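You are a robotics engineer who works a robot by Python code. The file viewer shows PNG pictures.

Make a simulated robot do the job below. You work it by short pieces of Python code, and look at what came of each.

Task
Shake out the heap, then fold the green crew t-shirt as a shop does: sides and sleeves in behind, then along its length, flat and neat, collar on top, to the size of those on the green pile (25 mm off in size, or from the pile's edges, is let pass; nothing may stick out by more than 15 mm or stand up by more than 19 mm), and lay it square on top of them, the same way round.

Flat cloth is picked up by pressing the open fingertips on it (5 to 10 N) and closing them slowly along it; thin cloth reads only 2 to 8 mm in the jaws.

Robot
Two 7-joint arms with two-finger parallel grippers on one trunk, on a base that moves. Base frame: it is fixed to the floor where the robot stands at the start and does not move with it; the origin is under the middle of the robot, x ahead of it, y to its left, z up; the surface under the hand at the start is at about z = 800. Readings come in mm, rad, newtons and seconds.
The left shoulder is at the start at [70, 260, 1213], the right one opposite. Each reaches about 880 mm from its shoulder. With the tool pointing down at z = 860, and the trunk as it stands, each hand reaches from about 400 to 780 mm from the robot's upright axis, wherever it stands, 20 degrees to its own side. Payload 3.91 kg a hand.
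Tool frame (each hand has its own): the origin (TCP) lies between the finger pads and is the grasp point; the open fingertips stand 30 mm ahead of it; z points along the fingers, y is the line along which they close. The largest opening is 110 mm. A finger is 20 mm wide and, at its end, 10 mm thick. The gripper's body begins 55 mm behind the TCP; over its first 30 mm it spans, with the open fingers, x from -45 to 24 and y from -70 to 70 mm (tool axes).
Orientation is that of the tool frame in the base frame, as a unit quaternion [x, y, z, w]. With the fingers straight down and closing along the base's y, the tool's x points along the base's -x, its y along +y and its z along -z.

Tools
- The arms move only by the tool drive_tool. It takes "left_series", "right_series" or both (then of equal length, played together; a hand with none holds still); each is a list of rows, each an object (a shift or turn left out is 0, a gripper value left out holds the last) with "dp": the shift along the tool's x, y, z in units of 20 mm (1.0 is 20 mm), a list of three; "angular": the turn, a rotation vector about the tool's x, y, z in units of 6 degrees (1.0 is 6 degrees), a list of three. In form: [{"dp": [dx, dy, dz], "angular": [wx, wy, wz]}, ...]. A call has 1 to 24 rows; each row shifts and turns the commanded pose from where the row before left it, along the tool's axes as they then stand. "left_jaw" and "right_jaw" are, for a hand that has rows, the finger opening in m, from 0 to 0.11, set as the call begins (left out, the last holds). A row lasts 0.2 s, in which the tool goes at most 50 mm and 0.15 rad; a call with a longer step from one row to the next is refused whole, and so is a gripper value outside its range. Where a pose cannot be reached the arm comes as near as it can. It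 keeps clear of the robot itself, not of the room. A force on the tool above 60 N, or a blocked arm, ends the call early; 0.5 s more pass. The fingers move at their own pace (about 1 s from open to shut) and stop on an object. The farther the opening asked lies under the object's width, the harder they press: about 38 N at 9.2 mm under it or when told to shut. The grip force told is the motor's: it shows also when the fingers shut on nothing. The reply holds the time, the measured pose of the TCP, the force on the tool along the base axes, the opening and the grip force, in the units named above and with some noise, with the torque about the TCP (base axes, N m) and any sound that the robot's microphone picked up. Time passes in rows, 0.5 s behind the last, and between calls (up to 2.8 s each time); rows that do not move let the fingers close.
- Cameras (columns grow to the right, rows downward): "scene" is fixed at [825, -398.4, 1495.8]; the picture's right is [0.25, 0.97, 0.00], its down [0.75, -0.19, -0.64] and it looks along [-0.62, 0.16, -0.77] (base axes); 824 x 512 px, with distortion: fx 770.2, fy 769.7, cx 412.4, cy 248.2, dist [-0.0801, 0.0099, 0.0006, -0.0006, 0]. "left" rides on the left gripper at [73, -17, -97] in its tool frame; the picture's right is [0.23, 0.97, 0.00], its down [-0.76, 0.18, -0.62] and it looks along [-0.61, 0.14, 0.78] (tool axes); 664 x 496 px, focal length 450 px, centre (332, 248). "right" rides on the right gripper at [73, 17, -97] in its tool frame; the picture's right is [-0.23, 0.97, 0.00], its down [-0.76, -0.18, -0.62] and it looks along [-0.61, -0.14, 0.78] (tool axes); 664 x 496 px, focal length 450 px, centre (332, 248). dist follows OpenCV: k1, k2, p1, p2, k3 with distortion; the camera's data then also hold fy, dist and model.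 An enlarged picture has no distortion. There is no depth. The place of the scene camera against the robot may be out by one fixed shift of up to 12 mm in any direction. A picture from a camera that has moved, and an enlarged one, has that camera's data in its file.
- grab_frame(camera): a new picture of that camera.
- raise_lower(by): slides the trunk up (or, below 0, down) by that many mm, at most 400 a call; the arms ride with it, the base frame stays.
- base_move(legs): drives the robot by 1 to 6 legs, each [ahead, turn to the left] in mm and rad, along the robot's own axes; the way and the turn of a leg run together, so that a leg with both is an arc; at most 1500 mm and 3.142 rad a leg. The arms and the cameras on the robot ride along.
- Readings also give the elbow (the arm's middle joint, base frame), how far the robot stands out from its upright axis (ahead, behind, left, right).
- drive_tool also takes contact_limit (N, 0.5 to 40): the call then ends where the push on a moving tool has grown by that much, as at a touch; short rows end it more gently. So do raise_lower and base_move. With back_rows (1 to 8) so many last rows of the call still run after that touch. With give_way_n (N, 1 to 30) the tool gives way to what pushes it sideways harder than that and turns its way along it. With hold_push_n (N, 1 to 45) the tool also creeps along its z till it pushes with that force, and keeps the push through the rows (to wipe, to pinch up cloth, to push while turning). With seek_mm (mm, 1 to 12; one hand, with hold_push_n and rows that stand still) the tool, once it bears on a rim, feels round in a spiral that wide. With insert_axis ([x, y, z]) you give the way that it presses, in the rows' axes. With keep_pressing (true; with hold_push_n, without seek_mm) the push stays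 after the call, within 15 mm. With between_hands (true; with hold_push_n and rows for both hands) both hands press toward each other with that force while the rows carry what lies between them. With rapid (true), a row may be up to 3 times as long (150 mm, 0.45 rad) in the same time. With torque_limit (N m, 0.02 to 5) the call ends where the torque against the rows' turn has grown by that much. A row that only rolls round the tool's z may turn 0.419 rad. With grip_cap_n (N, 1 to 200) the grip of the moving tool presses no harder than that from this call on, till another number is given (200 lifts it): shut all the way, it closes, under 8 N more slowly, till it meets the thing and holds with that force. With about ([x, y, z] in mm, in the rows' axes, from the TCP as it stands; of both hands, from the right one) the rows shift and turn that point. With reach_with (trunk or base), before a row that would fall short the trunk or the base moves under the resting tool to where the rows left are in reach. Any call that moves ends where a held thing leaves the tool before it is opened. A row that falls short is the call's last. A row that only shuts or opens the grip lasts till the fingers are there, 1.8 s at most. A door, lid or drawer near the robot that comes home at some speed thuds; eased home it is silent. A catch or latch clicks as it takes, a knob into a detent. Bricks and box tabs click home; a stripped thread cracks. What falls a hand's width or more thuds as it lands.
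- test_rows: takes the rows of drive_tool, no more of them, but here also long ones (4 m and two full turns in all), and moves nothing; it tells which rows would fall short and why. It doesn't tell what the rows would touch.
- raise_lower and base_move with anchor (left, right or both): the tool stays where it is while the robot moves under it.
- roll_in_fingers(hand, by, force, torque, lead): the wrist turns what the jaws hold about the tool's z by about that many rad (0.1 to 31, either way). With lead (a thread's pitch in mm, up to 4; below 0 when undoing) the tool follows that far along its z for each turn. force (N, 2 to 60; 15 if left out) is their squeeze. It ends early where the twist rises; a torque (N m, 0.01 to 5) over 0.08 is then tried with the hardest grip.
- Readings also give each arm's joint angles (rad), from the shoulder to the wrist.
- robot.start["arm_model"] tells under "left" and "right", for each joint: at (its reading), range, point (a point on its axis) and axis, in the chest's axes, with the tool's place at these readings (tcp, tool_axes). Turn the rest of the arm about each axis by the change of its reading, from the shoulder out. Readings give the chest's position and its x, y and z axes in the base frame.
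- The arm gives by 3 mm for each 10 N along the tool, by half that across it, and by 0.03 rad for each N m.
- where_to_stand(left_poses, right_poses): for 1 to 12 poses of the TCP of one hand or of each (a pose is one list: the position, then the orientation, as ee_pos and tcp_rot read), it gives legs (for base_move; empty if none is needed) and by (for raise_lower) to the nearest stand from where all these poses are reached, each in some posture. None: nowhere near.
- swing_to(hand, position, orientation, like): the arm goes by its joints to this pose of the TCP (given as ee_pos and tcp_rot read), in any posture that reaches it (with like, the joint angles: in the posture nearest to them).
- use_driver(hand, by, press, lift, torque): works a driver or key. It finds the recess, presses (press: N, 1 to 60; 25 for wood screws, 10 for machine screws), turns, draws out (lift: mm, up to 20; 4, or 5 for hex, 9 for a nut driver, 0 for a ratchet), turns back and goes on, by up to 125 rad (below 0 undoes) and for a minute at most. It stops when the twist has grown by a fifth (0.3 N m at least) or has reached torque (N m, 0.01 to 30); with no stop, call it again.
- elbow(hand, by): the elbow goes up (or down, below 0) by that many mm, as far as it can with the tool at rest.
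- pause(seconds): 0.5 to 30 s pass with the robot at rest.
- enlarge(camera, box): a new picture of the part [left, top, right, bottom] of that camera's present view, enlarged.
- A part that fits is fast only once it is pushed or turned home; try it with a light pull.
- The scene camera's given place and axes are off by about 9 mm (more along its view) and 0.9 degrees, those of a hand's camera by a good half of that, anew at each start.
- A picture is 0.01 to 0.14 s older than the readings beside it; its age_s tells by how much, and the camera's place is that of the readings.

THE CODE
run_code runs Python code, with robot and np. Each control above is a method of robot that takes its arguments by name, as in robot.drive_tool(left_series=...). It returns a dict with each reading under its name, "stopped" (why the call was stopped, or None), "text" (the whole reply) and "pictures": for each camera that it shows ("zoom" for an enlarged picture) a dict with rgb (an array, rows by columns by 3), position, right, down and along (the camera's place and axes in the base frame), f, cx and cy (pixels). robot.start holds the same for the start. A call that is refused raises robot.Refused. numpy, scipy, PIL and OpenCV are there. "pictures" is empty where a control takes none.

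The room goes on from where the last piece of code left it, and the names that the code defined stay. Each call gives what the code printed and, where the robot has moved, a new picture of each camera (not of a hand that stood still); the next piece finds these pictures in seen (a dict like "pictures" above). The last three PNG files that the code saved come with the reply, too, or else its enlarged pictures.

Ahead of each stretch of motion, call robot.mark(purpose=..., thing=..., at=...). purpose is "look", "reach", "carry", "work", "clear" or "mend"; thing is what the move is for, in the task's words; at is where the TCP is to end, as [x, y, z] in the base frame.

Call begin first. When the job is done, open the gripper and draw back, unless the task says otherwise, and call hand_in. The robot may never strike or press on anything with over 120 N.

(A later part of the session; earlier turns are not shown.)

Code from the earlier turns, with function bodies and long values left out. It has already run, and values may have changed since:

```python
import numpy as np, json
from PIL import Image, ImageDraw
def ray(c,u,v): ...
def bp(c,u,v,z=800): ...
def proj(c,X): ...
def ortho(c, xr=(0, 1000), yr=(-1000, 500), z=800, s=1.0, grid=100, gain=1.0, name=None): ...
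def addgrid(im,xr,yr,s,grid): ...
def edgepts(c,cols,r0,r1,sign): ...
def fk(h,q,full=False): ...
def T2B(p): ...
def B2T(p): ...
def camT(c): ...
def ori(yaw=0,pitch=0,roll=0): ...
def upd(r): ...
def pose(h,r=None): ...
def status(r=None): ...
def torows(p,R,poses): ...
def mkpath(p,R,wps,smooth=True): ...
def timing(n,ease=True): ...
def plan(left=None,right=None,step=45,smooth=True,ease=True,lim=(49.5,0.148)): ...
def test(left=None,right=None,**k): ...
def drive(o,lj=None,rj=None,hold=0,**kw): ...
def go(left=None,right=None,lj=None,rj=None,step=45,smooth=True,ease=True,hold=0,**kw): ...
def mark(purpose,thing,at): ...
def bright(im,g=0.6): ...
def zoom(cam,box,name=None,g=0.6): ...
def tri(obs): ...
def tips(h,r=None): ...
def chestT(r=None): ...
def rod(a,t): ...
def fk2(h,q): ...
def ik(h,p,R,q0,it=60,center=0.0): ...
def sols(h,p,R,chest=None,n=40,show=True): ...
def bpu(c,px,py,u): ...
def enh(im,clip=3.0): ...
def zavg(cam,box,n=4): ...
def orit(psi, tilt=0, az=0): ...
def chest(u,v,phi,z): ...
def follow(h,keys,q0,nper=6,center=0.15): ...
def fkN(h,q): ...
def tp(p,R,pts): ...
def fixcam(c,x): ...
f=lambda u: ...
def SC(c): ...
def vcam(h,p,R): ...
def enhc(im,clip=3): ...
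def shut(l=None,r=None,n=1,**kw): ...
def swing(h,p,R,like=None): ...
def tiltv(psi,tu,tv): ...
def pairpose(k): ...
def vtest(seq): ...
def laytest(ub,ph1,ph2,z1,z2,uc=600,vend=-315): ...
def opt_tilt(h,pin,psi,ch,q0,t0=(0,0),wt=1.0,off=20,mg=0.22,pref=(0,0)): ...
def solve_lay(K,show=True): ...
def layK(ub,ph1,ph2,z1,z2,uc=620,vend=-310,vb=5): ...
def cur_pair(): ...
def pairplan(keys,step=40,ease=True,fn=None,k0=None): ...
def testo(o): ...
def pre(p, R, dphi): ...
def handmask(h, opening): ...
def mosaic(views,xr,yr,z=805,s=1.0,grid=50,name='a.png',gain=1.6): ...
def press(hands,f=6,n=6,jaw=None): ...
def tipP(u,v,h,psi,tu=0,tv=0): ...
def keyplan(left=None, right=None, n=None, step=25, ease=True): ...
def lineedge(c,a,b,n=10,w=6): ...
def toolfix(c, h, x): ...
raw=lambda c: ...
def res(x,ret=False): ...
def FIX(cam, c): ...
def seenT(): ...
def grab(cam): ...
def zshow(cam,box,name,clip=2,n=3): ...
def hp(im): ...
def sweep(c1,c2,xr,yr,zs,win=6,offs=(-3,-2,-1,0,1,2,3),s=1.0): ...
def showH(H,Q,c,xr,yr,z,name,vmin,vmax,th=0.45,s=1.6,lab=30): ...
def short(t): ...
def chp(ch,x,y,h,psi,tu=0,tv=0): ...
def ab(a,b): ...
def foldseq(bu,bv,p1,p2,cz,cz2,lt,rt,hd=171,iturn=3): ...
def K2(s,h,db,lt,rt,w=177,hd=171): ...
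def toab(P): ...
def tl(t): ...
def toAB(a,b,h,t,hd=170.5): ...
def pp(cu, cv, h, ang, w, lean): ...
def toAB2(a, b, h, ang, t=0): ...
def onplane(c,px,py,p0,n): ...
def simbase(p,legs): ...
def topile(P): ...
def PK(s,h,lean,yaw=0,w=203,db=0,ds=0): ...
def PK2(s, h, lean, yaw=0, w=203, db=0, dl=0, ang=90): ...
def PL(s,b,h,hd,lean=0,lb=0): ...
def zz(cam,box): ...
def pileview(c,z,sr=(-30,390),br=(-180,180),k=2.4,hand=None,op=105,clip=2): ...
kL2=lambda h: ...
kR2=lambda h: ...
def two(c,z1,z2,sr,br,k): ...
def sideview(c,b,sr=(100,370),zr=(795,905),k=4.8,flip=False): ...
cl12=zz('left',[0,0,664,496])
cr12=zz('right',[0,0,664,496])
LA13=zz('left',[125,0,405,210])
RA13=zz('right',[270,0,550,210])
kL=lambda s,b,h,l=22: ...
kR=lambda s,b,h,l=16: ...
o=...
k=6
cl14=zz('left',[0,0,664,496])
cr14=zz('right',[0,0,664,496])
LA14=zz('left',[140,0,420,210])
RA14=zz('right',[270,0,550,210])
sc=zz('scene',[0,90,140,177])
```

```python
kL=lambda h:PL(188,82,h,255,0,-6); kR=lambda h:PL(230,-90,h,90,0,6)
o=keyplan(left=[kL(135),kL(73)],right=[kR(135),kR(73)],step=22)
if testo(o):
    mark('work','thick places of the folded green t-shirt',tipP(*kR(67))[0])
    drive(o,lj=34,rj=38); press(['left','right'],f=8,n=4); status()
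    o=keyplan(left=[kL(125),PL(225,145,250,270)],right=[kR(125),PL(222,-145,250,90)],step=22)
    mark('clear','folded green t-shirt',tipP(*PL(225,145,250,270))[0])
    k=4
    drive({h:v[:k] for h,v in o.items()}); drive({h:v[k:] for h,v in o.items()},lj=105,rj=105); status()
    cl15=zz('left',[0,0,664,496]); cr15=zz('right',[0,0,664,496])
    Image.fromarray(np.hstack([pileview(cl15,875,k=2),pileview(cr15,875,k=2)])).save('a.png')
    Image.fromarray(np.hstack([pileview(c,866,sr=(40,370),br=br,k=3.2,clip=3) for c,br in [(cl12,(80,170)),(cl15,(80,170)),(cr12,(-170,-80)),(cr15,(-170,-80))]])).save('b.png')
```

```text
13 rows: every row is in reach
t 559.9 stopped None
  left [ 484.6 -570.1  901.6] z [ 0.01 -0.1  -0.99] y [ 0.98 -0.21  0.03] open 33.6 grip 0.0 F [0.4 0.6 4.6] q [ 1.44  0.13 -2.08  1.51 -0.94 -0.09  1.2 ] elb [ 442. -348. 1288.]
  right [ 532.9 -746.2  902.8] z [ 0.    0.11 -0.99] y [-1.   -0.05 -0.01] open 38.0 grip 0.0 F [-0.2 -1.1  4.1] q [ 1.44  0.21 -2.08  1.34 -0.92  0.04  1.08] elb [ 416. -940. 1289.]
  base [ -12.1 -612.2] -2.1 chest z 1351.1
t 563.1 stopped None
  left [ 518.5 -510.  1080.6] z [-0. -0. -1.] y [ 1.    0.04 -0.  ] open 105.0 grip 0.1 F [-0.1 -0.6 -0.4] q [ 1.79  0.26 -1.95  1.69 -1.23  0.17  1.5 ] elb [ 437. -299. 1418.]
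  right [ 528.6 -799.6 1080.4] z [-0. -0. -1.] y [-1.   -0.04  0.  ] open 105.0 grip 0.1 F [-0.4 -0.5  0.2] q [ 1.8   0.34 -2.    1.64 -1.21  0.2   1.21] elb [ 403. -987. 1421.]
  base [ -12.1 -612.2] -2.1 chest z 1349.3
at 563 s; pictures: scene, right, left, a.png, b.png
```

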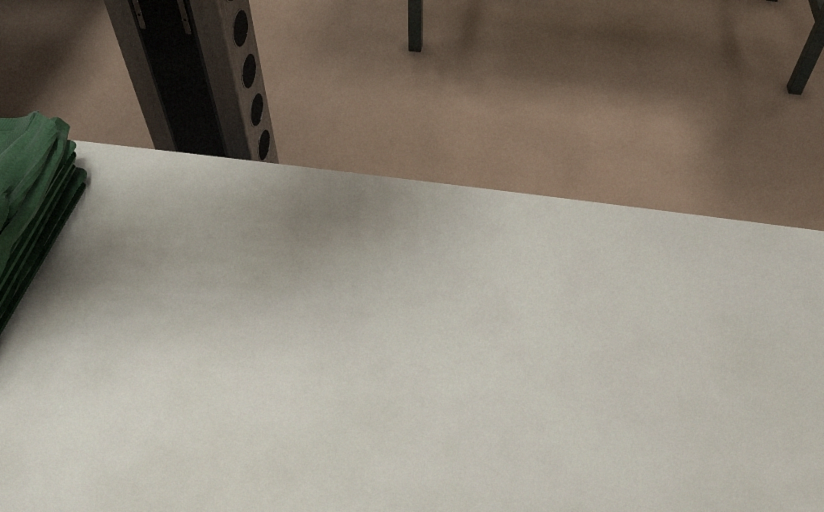

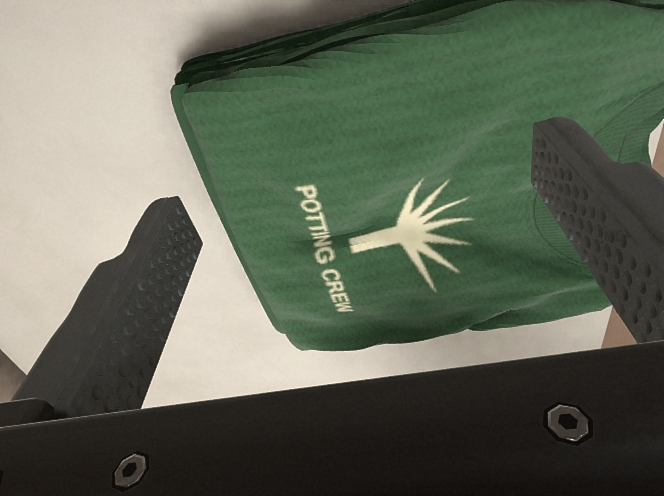

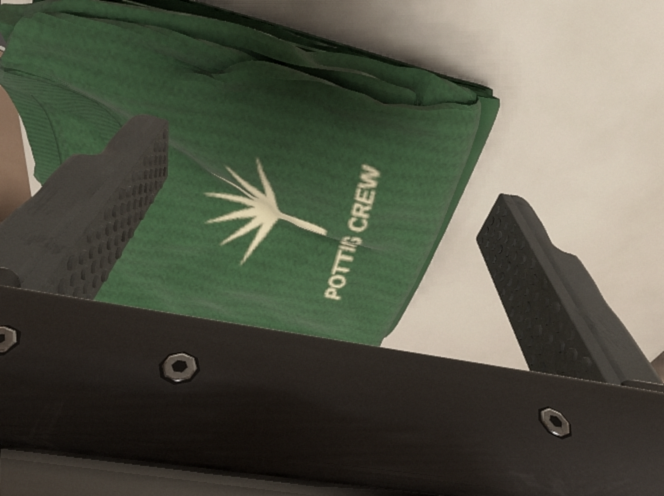

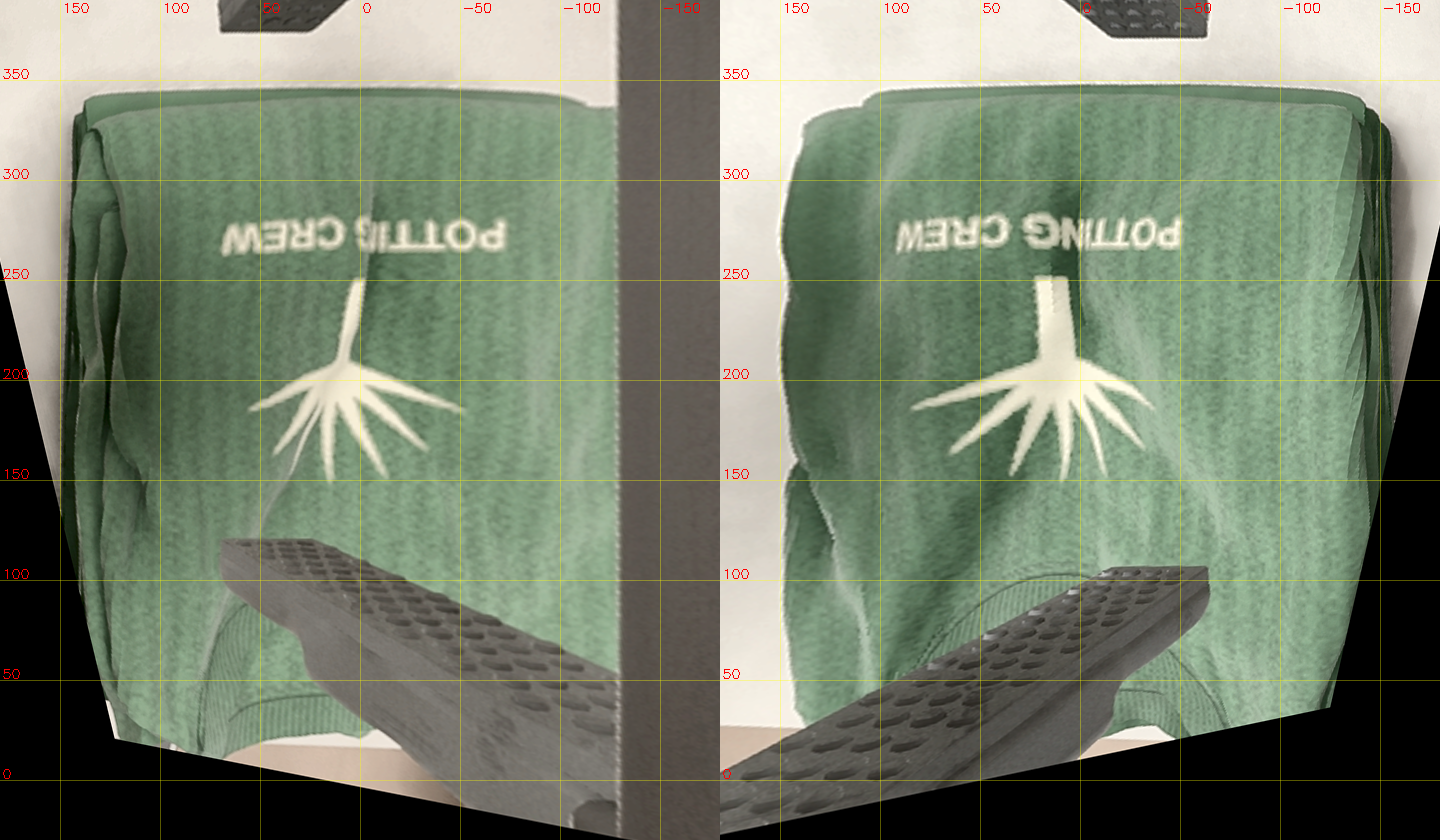

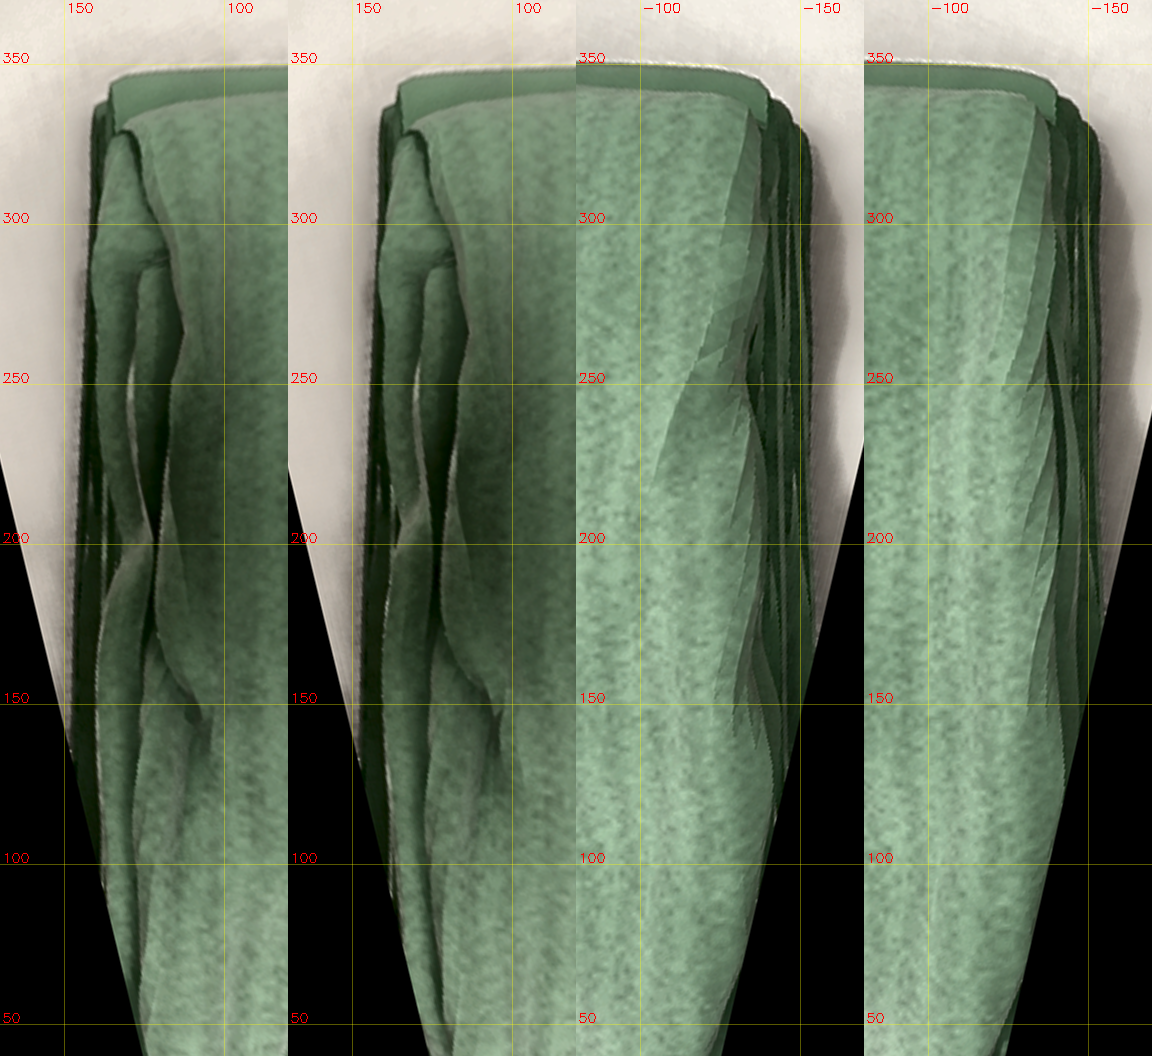

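```python
LB15=zz('left',[235,10,515,220]); RB15=zz('right',[155,0,435,210]); LA15=zz('left',[0,0,280,210]); RA15=zz('right',[384,0,664,210])
o=keyplan(left=[PL(112,150,255,270,0,0)],right=[PL(112,-150,255,90,0,0)],step=22)
mark('clear','folded green t-shirt',tipP(*PL(112,150,255,270))[0])
drive(o); status()
cl16=zz('left',[0,0,664,496]); cr16=zz('right',[0,0,664,496])
LA16=zz('left',[140,10,420,220]); LB16=zz('left',[365,30,645,240]); RA16=zz('right',[265,5,545,215]); RB16=zz('right',[25,20,305,230])
Image.fromarray(np.hstack([pileview(cl16,872,k=2),pileview(cr16,872,k=2)])).save('a.png')
ur=(290,660); vr=(-830,-490); zs_=np.arange(850,925,1.0)
HL,QL=sweep(cl15,cl16,ur,vr,zs_,win=4.5); showH(HL-56,QL,cl16,ur,vr,885,'b.png',801,871,s=1.9,lab=20)
HR,QR=sweep(cr15,cr16,ur,vr,zs_,win=4.5); showH(HR-56,QR,cr16,ur,vr,885,'c.png',801,871,s=1.9,lab=20)
```

```text
t 564.9 stopped None
  left [ 405.1 -509.1 1087.3] z [ 0.  0. -1.] y [1.   0.04 0.  ] open 105.0 grip 0.1 F [ 0.1 -0.7  0.1] q [ 1.84  0.28 -1.93  2.16 -1.19  0.06  1.93] elb [ 432. -291. 1438.]
  right [ 418.3 -808.6 1087.1] z [ 0.  0. -1.] y [-1.   -0.04  0.  ] open 105.0 grip 0.1 F [-0.7 -0.4  0.1] q [ 1.82  0.46 -1.93  2.14 -1.25  0.06  1.56] elb [  386. -1030.  1426.]
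  base [ -12.1 -612.2] -2.1 chest z 1350.1
offset 0 score 0.75 parallax 0.38
offset 0 score 0.73 parallax 0.38
at 565 s; pictures: scene, right, left, a.png, b.png, c.png
```

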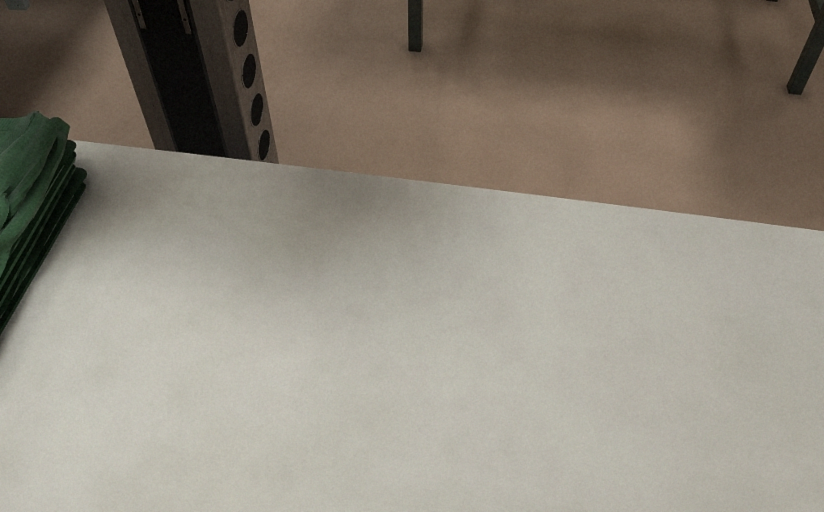

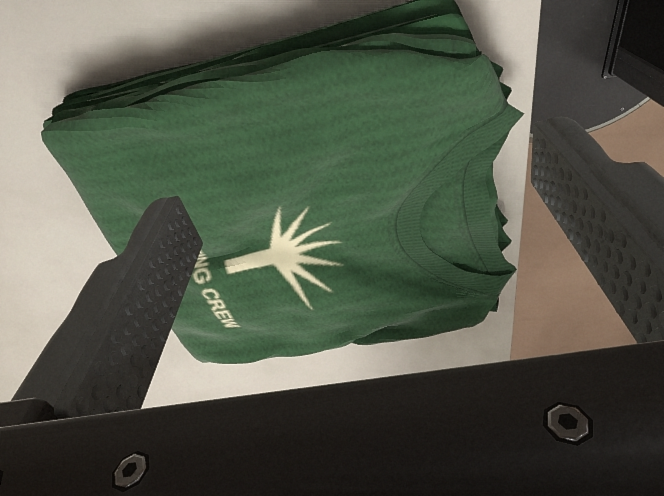

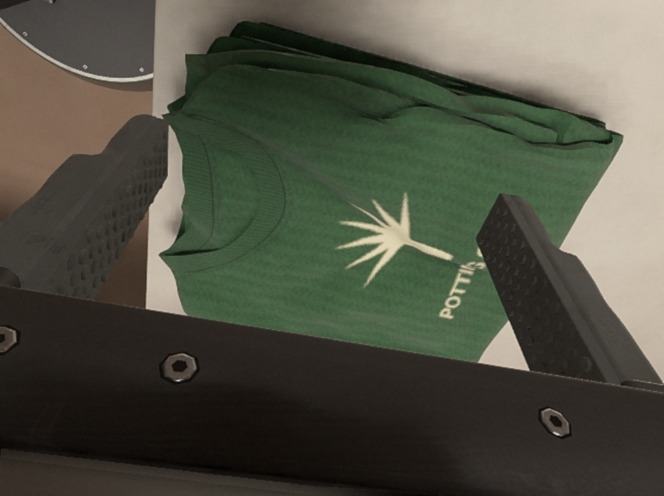

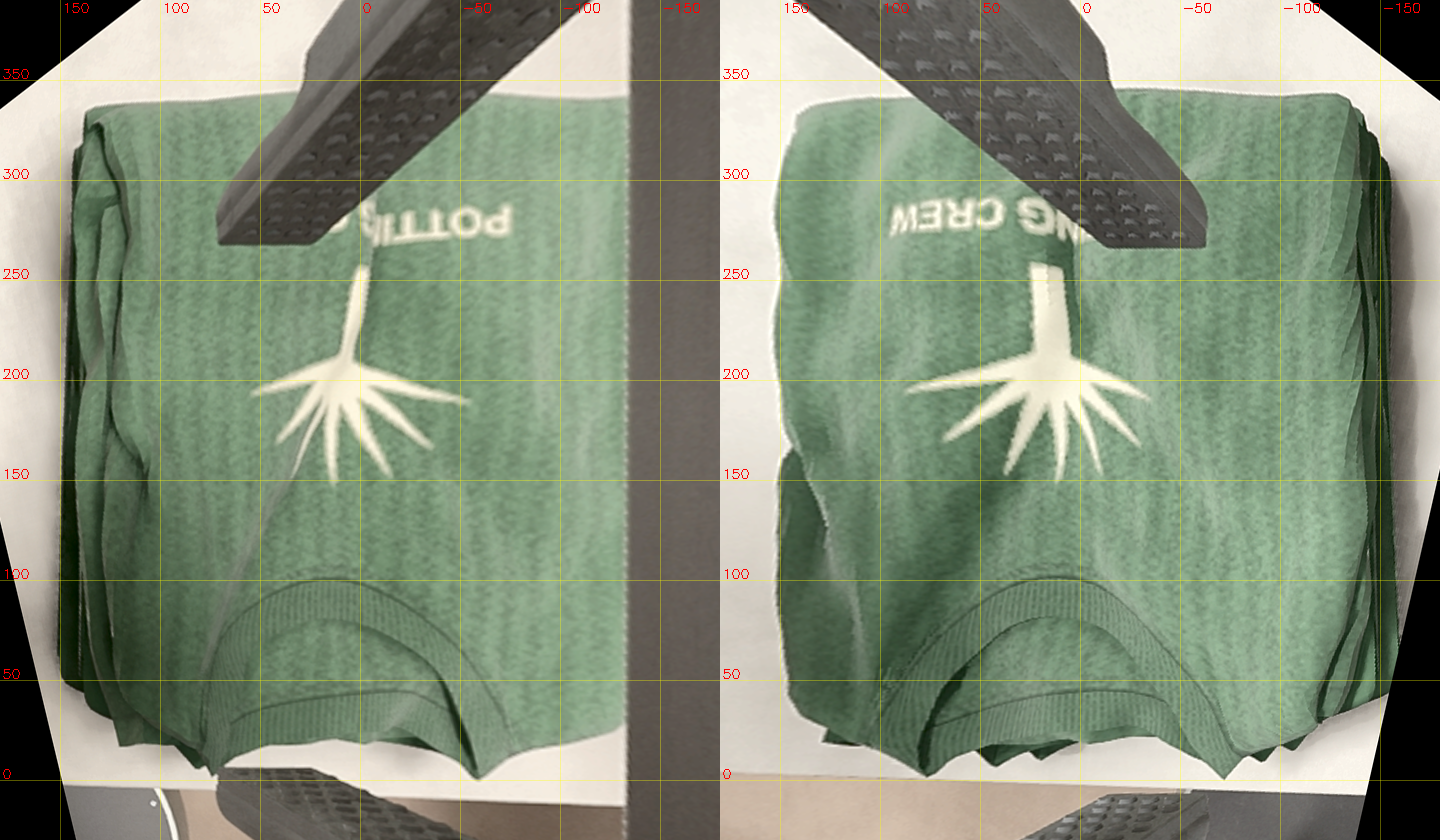

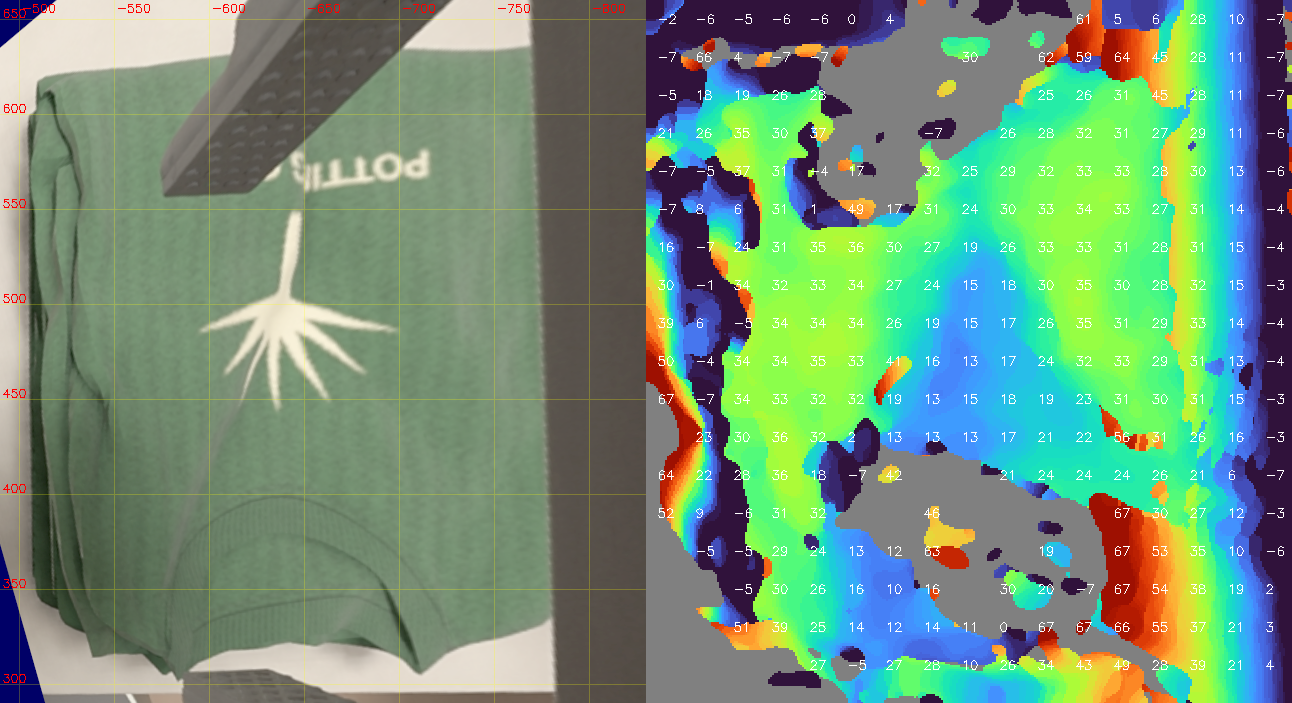

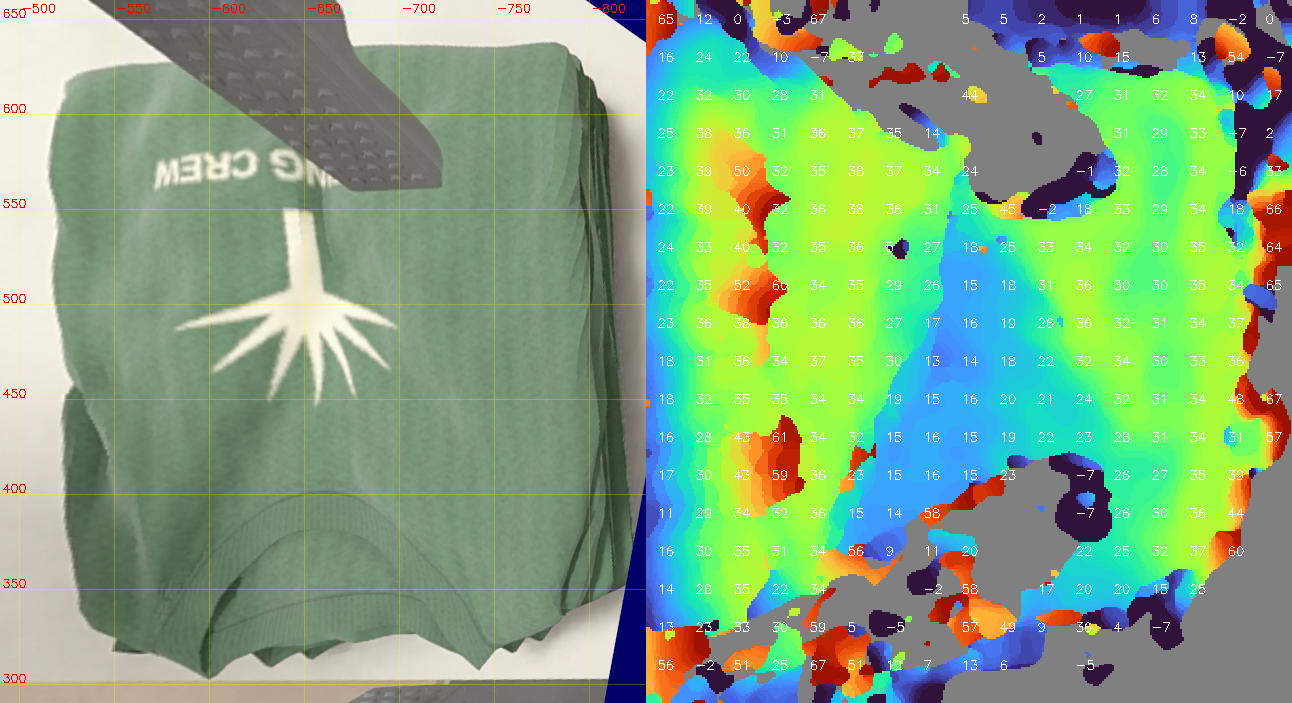

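```python
Image.fromarray(np.hstack([pileview(LA16,872,sr=(-10,110),br=(50,160),k=6,clip=3),pileview(LA16,888,sr=(-10,110),br=(50,160),k=6,clip=3)])).save('a.png')
Image.fromarray(np.hstack([pileview(RA16,868,sr=(-10,190),br=(-165,-55),k=5,clip=3),pileview(RA16,885,sr=(-10,190),br=(-165,-55),k=5,clip=3)])).save('b.png')
Image.fromarray(np.vstack([np.hstack([enhc(LA16['rgb'],2),enhc(LB15['rgb'],2)]),np.hstack([enhc(RB15['rgb'],2),enhc(RA16['rgb'],2)])])).save('c.png')
```

```text
at 565 s; pictures: a.png, b.png, c.png
```

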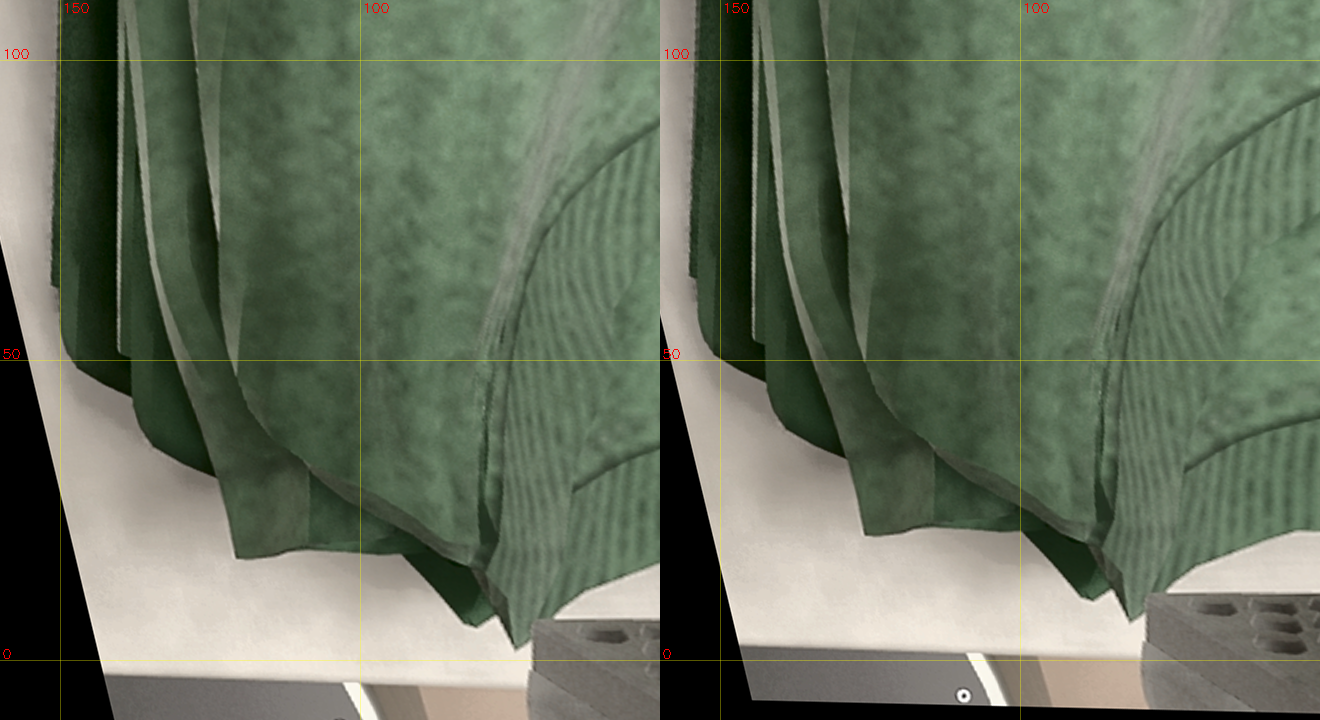

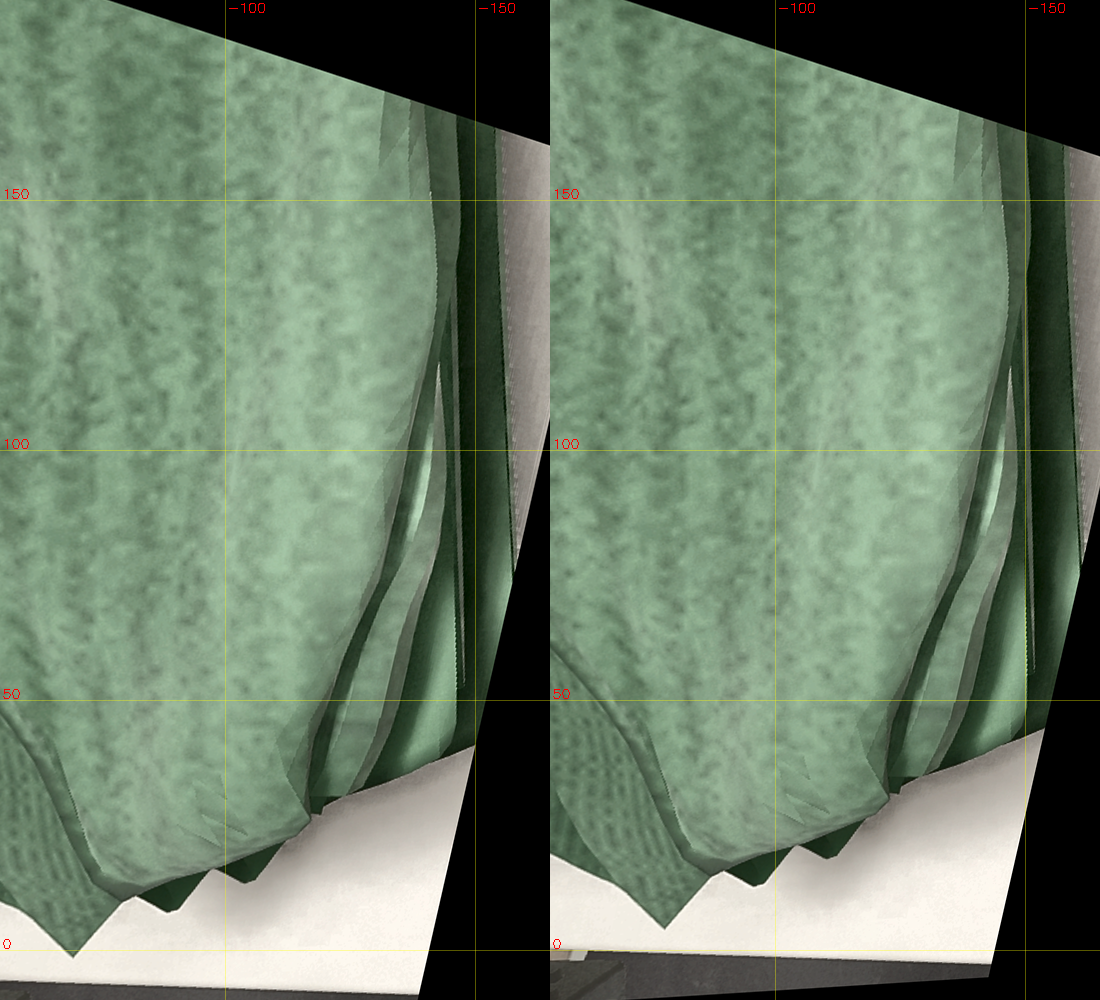

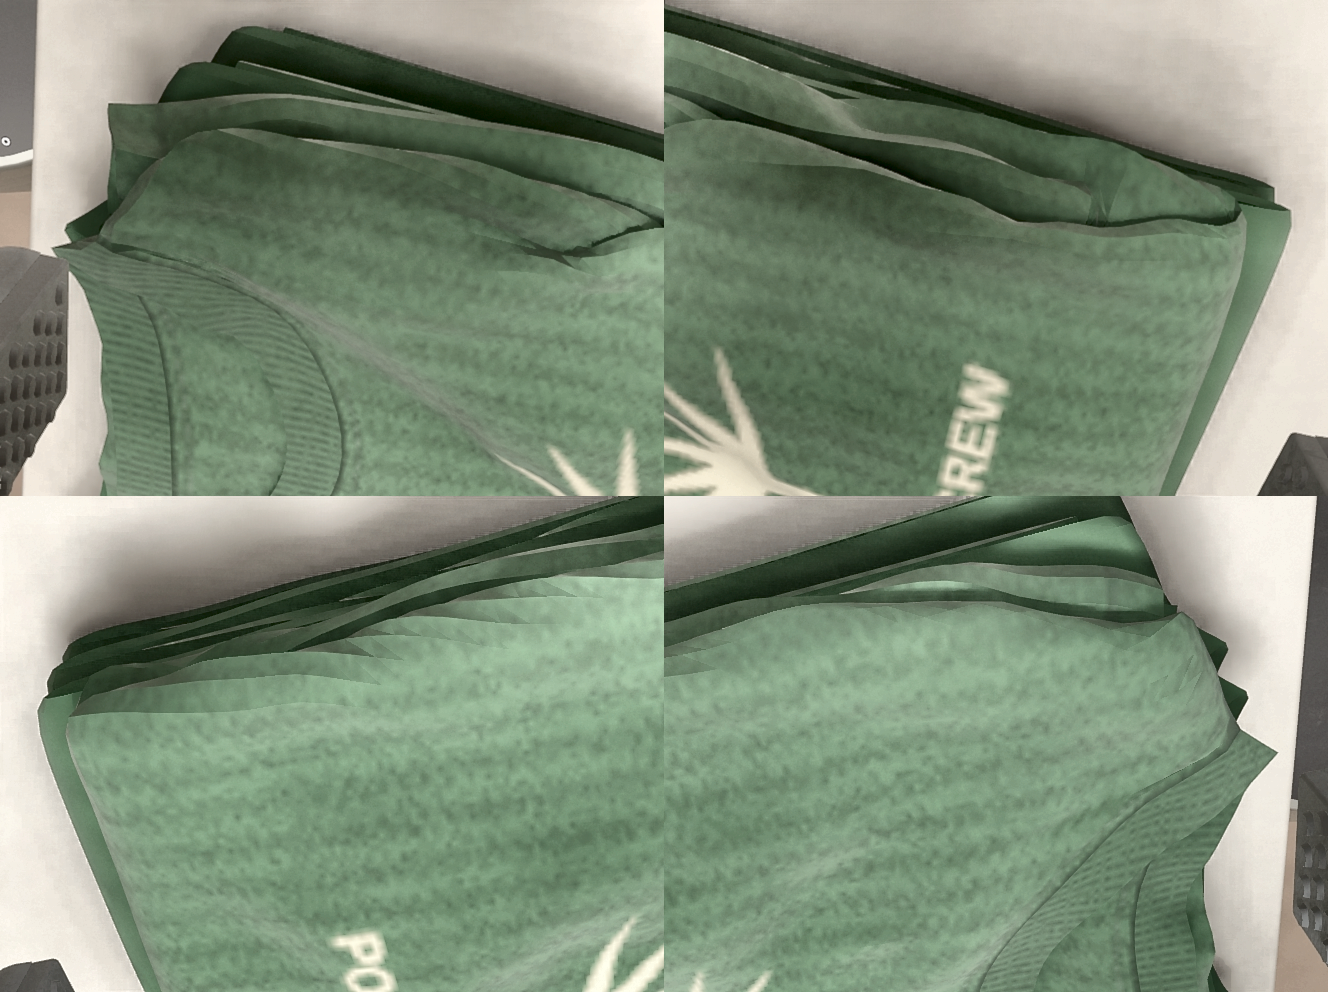

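```python
d=np.array([0.57,-0.82]); C0=np.array([18.0,122.0])
kL=lambda t,h,l=30:PL(*(C0+d*(t-8.7)),h,305,l*d[0],l*d[1])
o=keyplan(left=[kL(-32,135,18),kL(-20,74),kL(-9,63.5)],step=22)
o2ok=testo(o)
print(testo(keyplan(left=[kL(-32,135,18),kL(-20,74),kL(-9,63.5),kL(28,63.5)],step=22)))
if o2ok:
    mark('mend','left hem corner of the folded green t-shirt',tipP(*kL(28,63.5))[0])
    drive(o,lj=0); status()
    p,R=pose('left'); t=p+30*R[:,2]; print(topile(t),round(t[2],1))
    sc=zz('scene',[0,90,140,177]); Image.fromarray(enhc(sc['rgb'],3)).save('b.png')
```

```text
14 rows: every row is in reach
16 rows: every row is in reach
True
t 568.3 stopped None
  left [ 292.4 -514.8  890.8] z [ 0.3  -0.39 -0.87] y [0.79 0.61 0.  ] open 0.0 grip 25.9 F [-0.3 -0.7 -0.5] q [ 0.97  0.62 -2.01  2.28 -0.37 -1.09  1.56] elb [ 335. -167. 1155.]
  right [ 418.  -808.4 1087.1] z [-0. -0. -1.] y [-1.   -0.04  0.  ] open 105.0 grip 0.1 F [-0.5 -0.7  0.1] q [ 1.82  0.46 -1.92  2.13 -1.25  0.06  1.56] elb [  386. -1030.  1426.]
  base [ -12.1 -612.2] -2.1 chest z 1349.6
[  8. 137.] 864.8
at 568 s; pictures: scene, left, b.png
```

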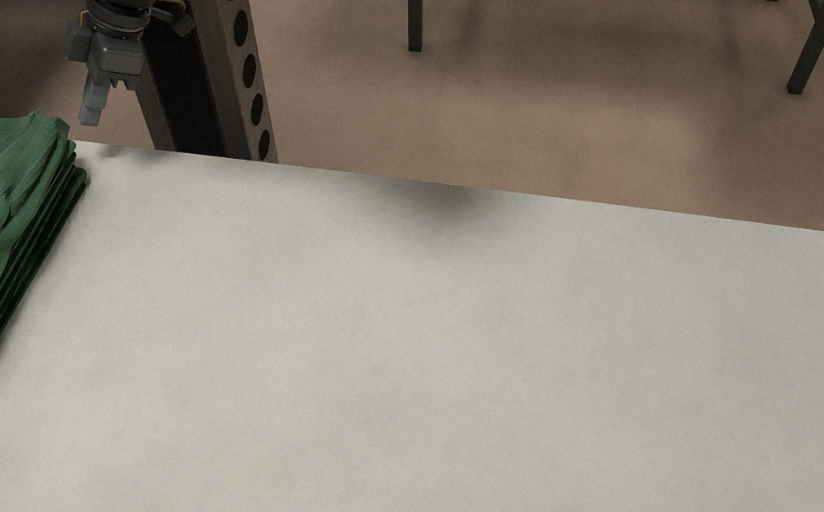

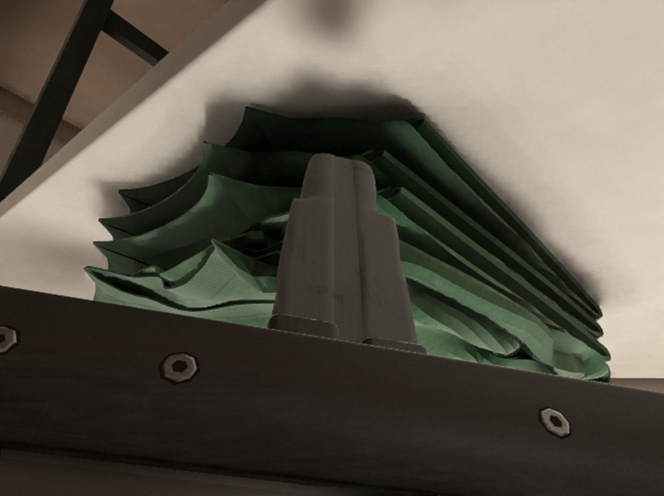

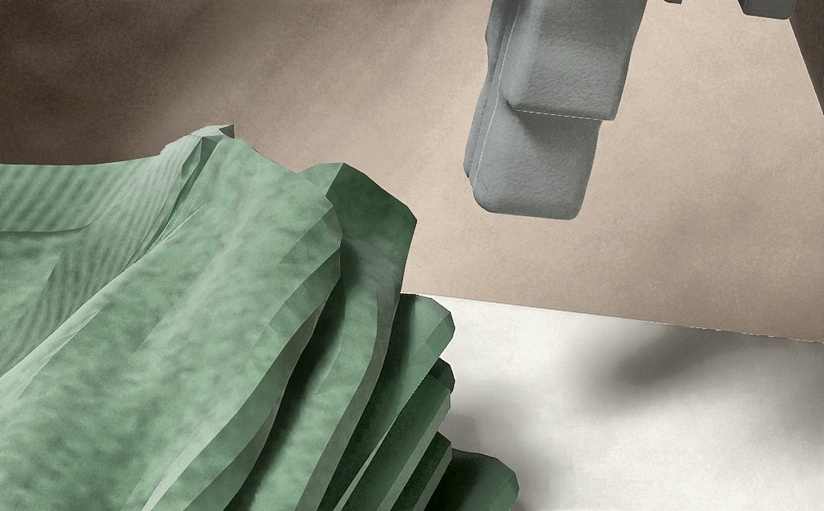

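```python
P=tri([(sc,417,220),(LA16,108,104)]); P=P[0] if isinstance(P,tuple) else P
print(topile(P),P[2])
o=keyplan(left=[kL(29,63.5)],step=8)
drive(o,contact_limit=5); status()
p,R=pose('left'); t=p+30*R[:,2]; print(topile(t),round(t[2],1))
sc=zz('scene',[0,90,140,177]); Image.fromarray(enhc(sc['rgb'],3)).save('b.png')
```

```text
[ 15. 116.] 861.0
t 570.5 stopped None
  left [ 316.1 -545.2  891.5] z [ 0.3  -0.4  -0.86] y [ 0.79  0.61 -0.01] open 0.0 grip 26.2 F [-0.9 -0.6  0. ] q [ 1.04  0.51 -2.    2.21 -0.52 -1.04  1.77] elb [ 366. -207. 1165.]
  right [ 418.2 -808.1 1087.1] z [-0. -0. -1.] y [-1.   -0.04  0.  ] open 105.0 grip 0.1 F [-0.4 -0.8  0.4] q [ 1.82  0.46 -1.92  2.13 -1.25  0.06  1.56] elb [  386. -1030.  1426.]
  base [ -12.1 -612.2] -2.1 chest z 1349.6
[ 30. 106.] 865.6
at 570 s; pictures: scene, left, b.png
```

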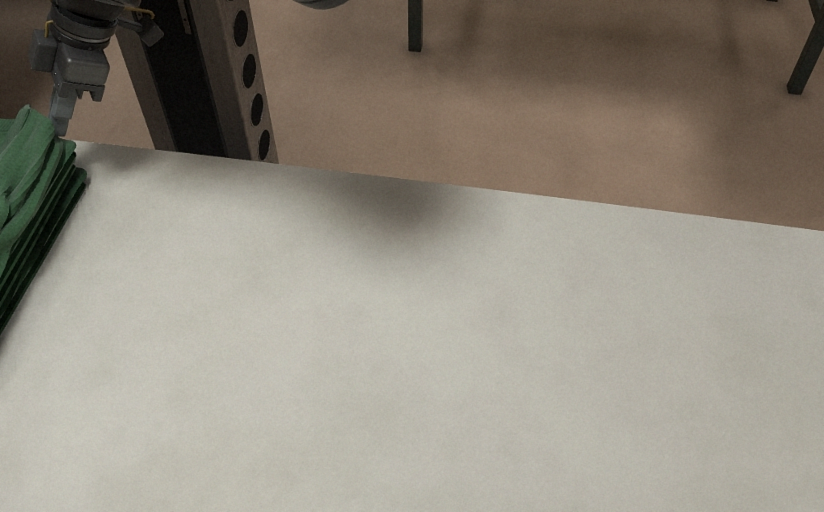

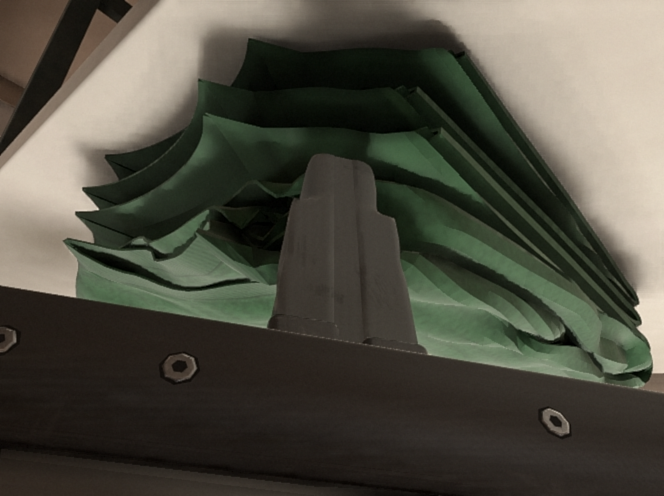

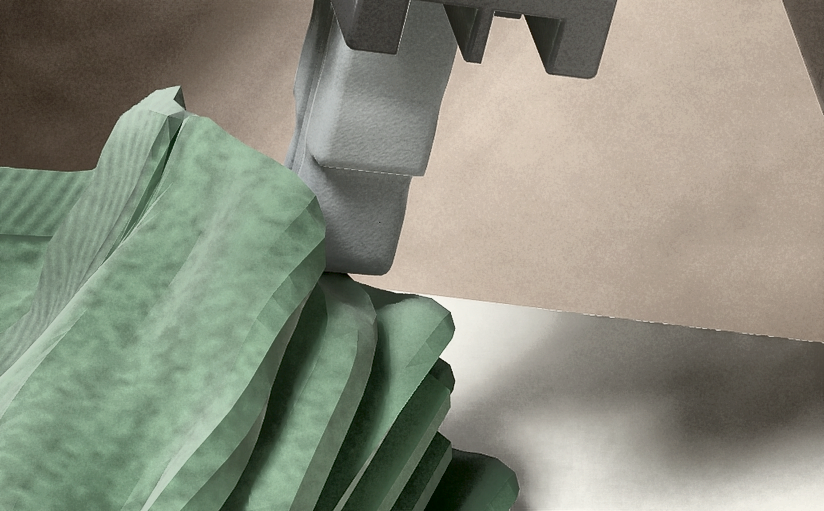

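```python
o=keyplan(left=[kL(2,68),kL(-25,130,18),PL(112,150,255,270)],step=20)
mark('clear','folded green t-shirt',tipP(*PL(112,150,255,270))[0])
k=6
drive({h:v[:k] for h,v in o.items()}); drive({h:v[k:] for h,v in o.items()},lj=105); status()
cl17=zz('left',[0,0,664,496]); cr17=zz('right',[0,0,664,496]); LA17=zz('left',[140,10,420,220]); sc=zz('scene',[0,90,140,177]); RC17=zz('right',[380,200,560,335+20])
Image.fromarray(np.hstack([pileview(LA17,872,sr=(-10,110),br=(50,160),k=6,clip=3),pileview(LA17,888,sr=(-10,110),br=(50,160),k=6,clip=3)])).save('a.png')
Image.fromarray(np.hstack([pileview(cl17,872,k=2),pileview(cr17,872,k=2)])).save('b.png')
Image.fromarray(np.hstack([enhc(LA17['rgb'],3),enhc(sc['rgb'],3)[:496]])).save('c.png')
```

```text
t 574.7 stopped None
  left [ 404.4 -511.  1087.2] z [ 0.  0. -1.] y [1.   0.04 0.  ] open 104.8 grip 0.1 F [-0.3 -0.8 -0.3] q [ 1.93  0.23 -2.06  2.16 -1.04  0.08  1.94] elb [ 425. -306. 1468.]
  right [ 418.4 -808.5 1086.9] z [-0. -0. -1.] y [-1.   -0.04  0.  ] open 105.0 grip 0.1 F [-0.6 -0.9  0.1] q [ 1.82  0.46 -1.92  2.13 -1.25  0.06  1.56] elb [  386. -1030.  1426.]
  base [ -12.1 -612.2] -2.1 chest z 1349.1
at 575 s; pictures: scene, left, a.png, b.png, c.png
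```

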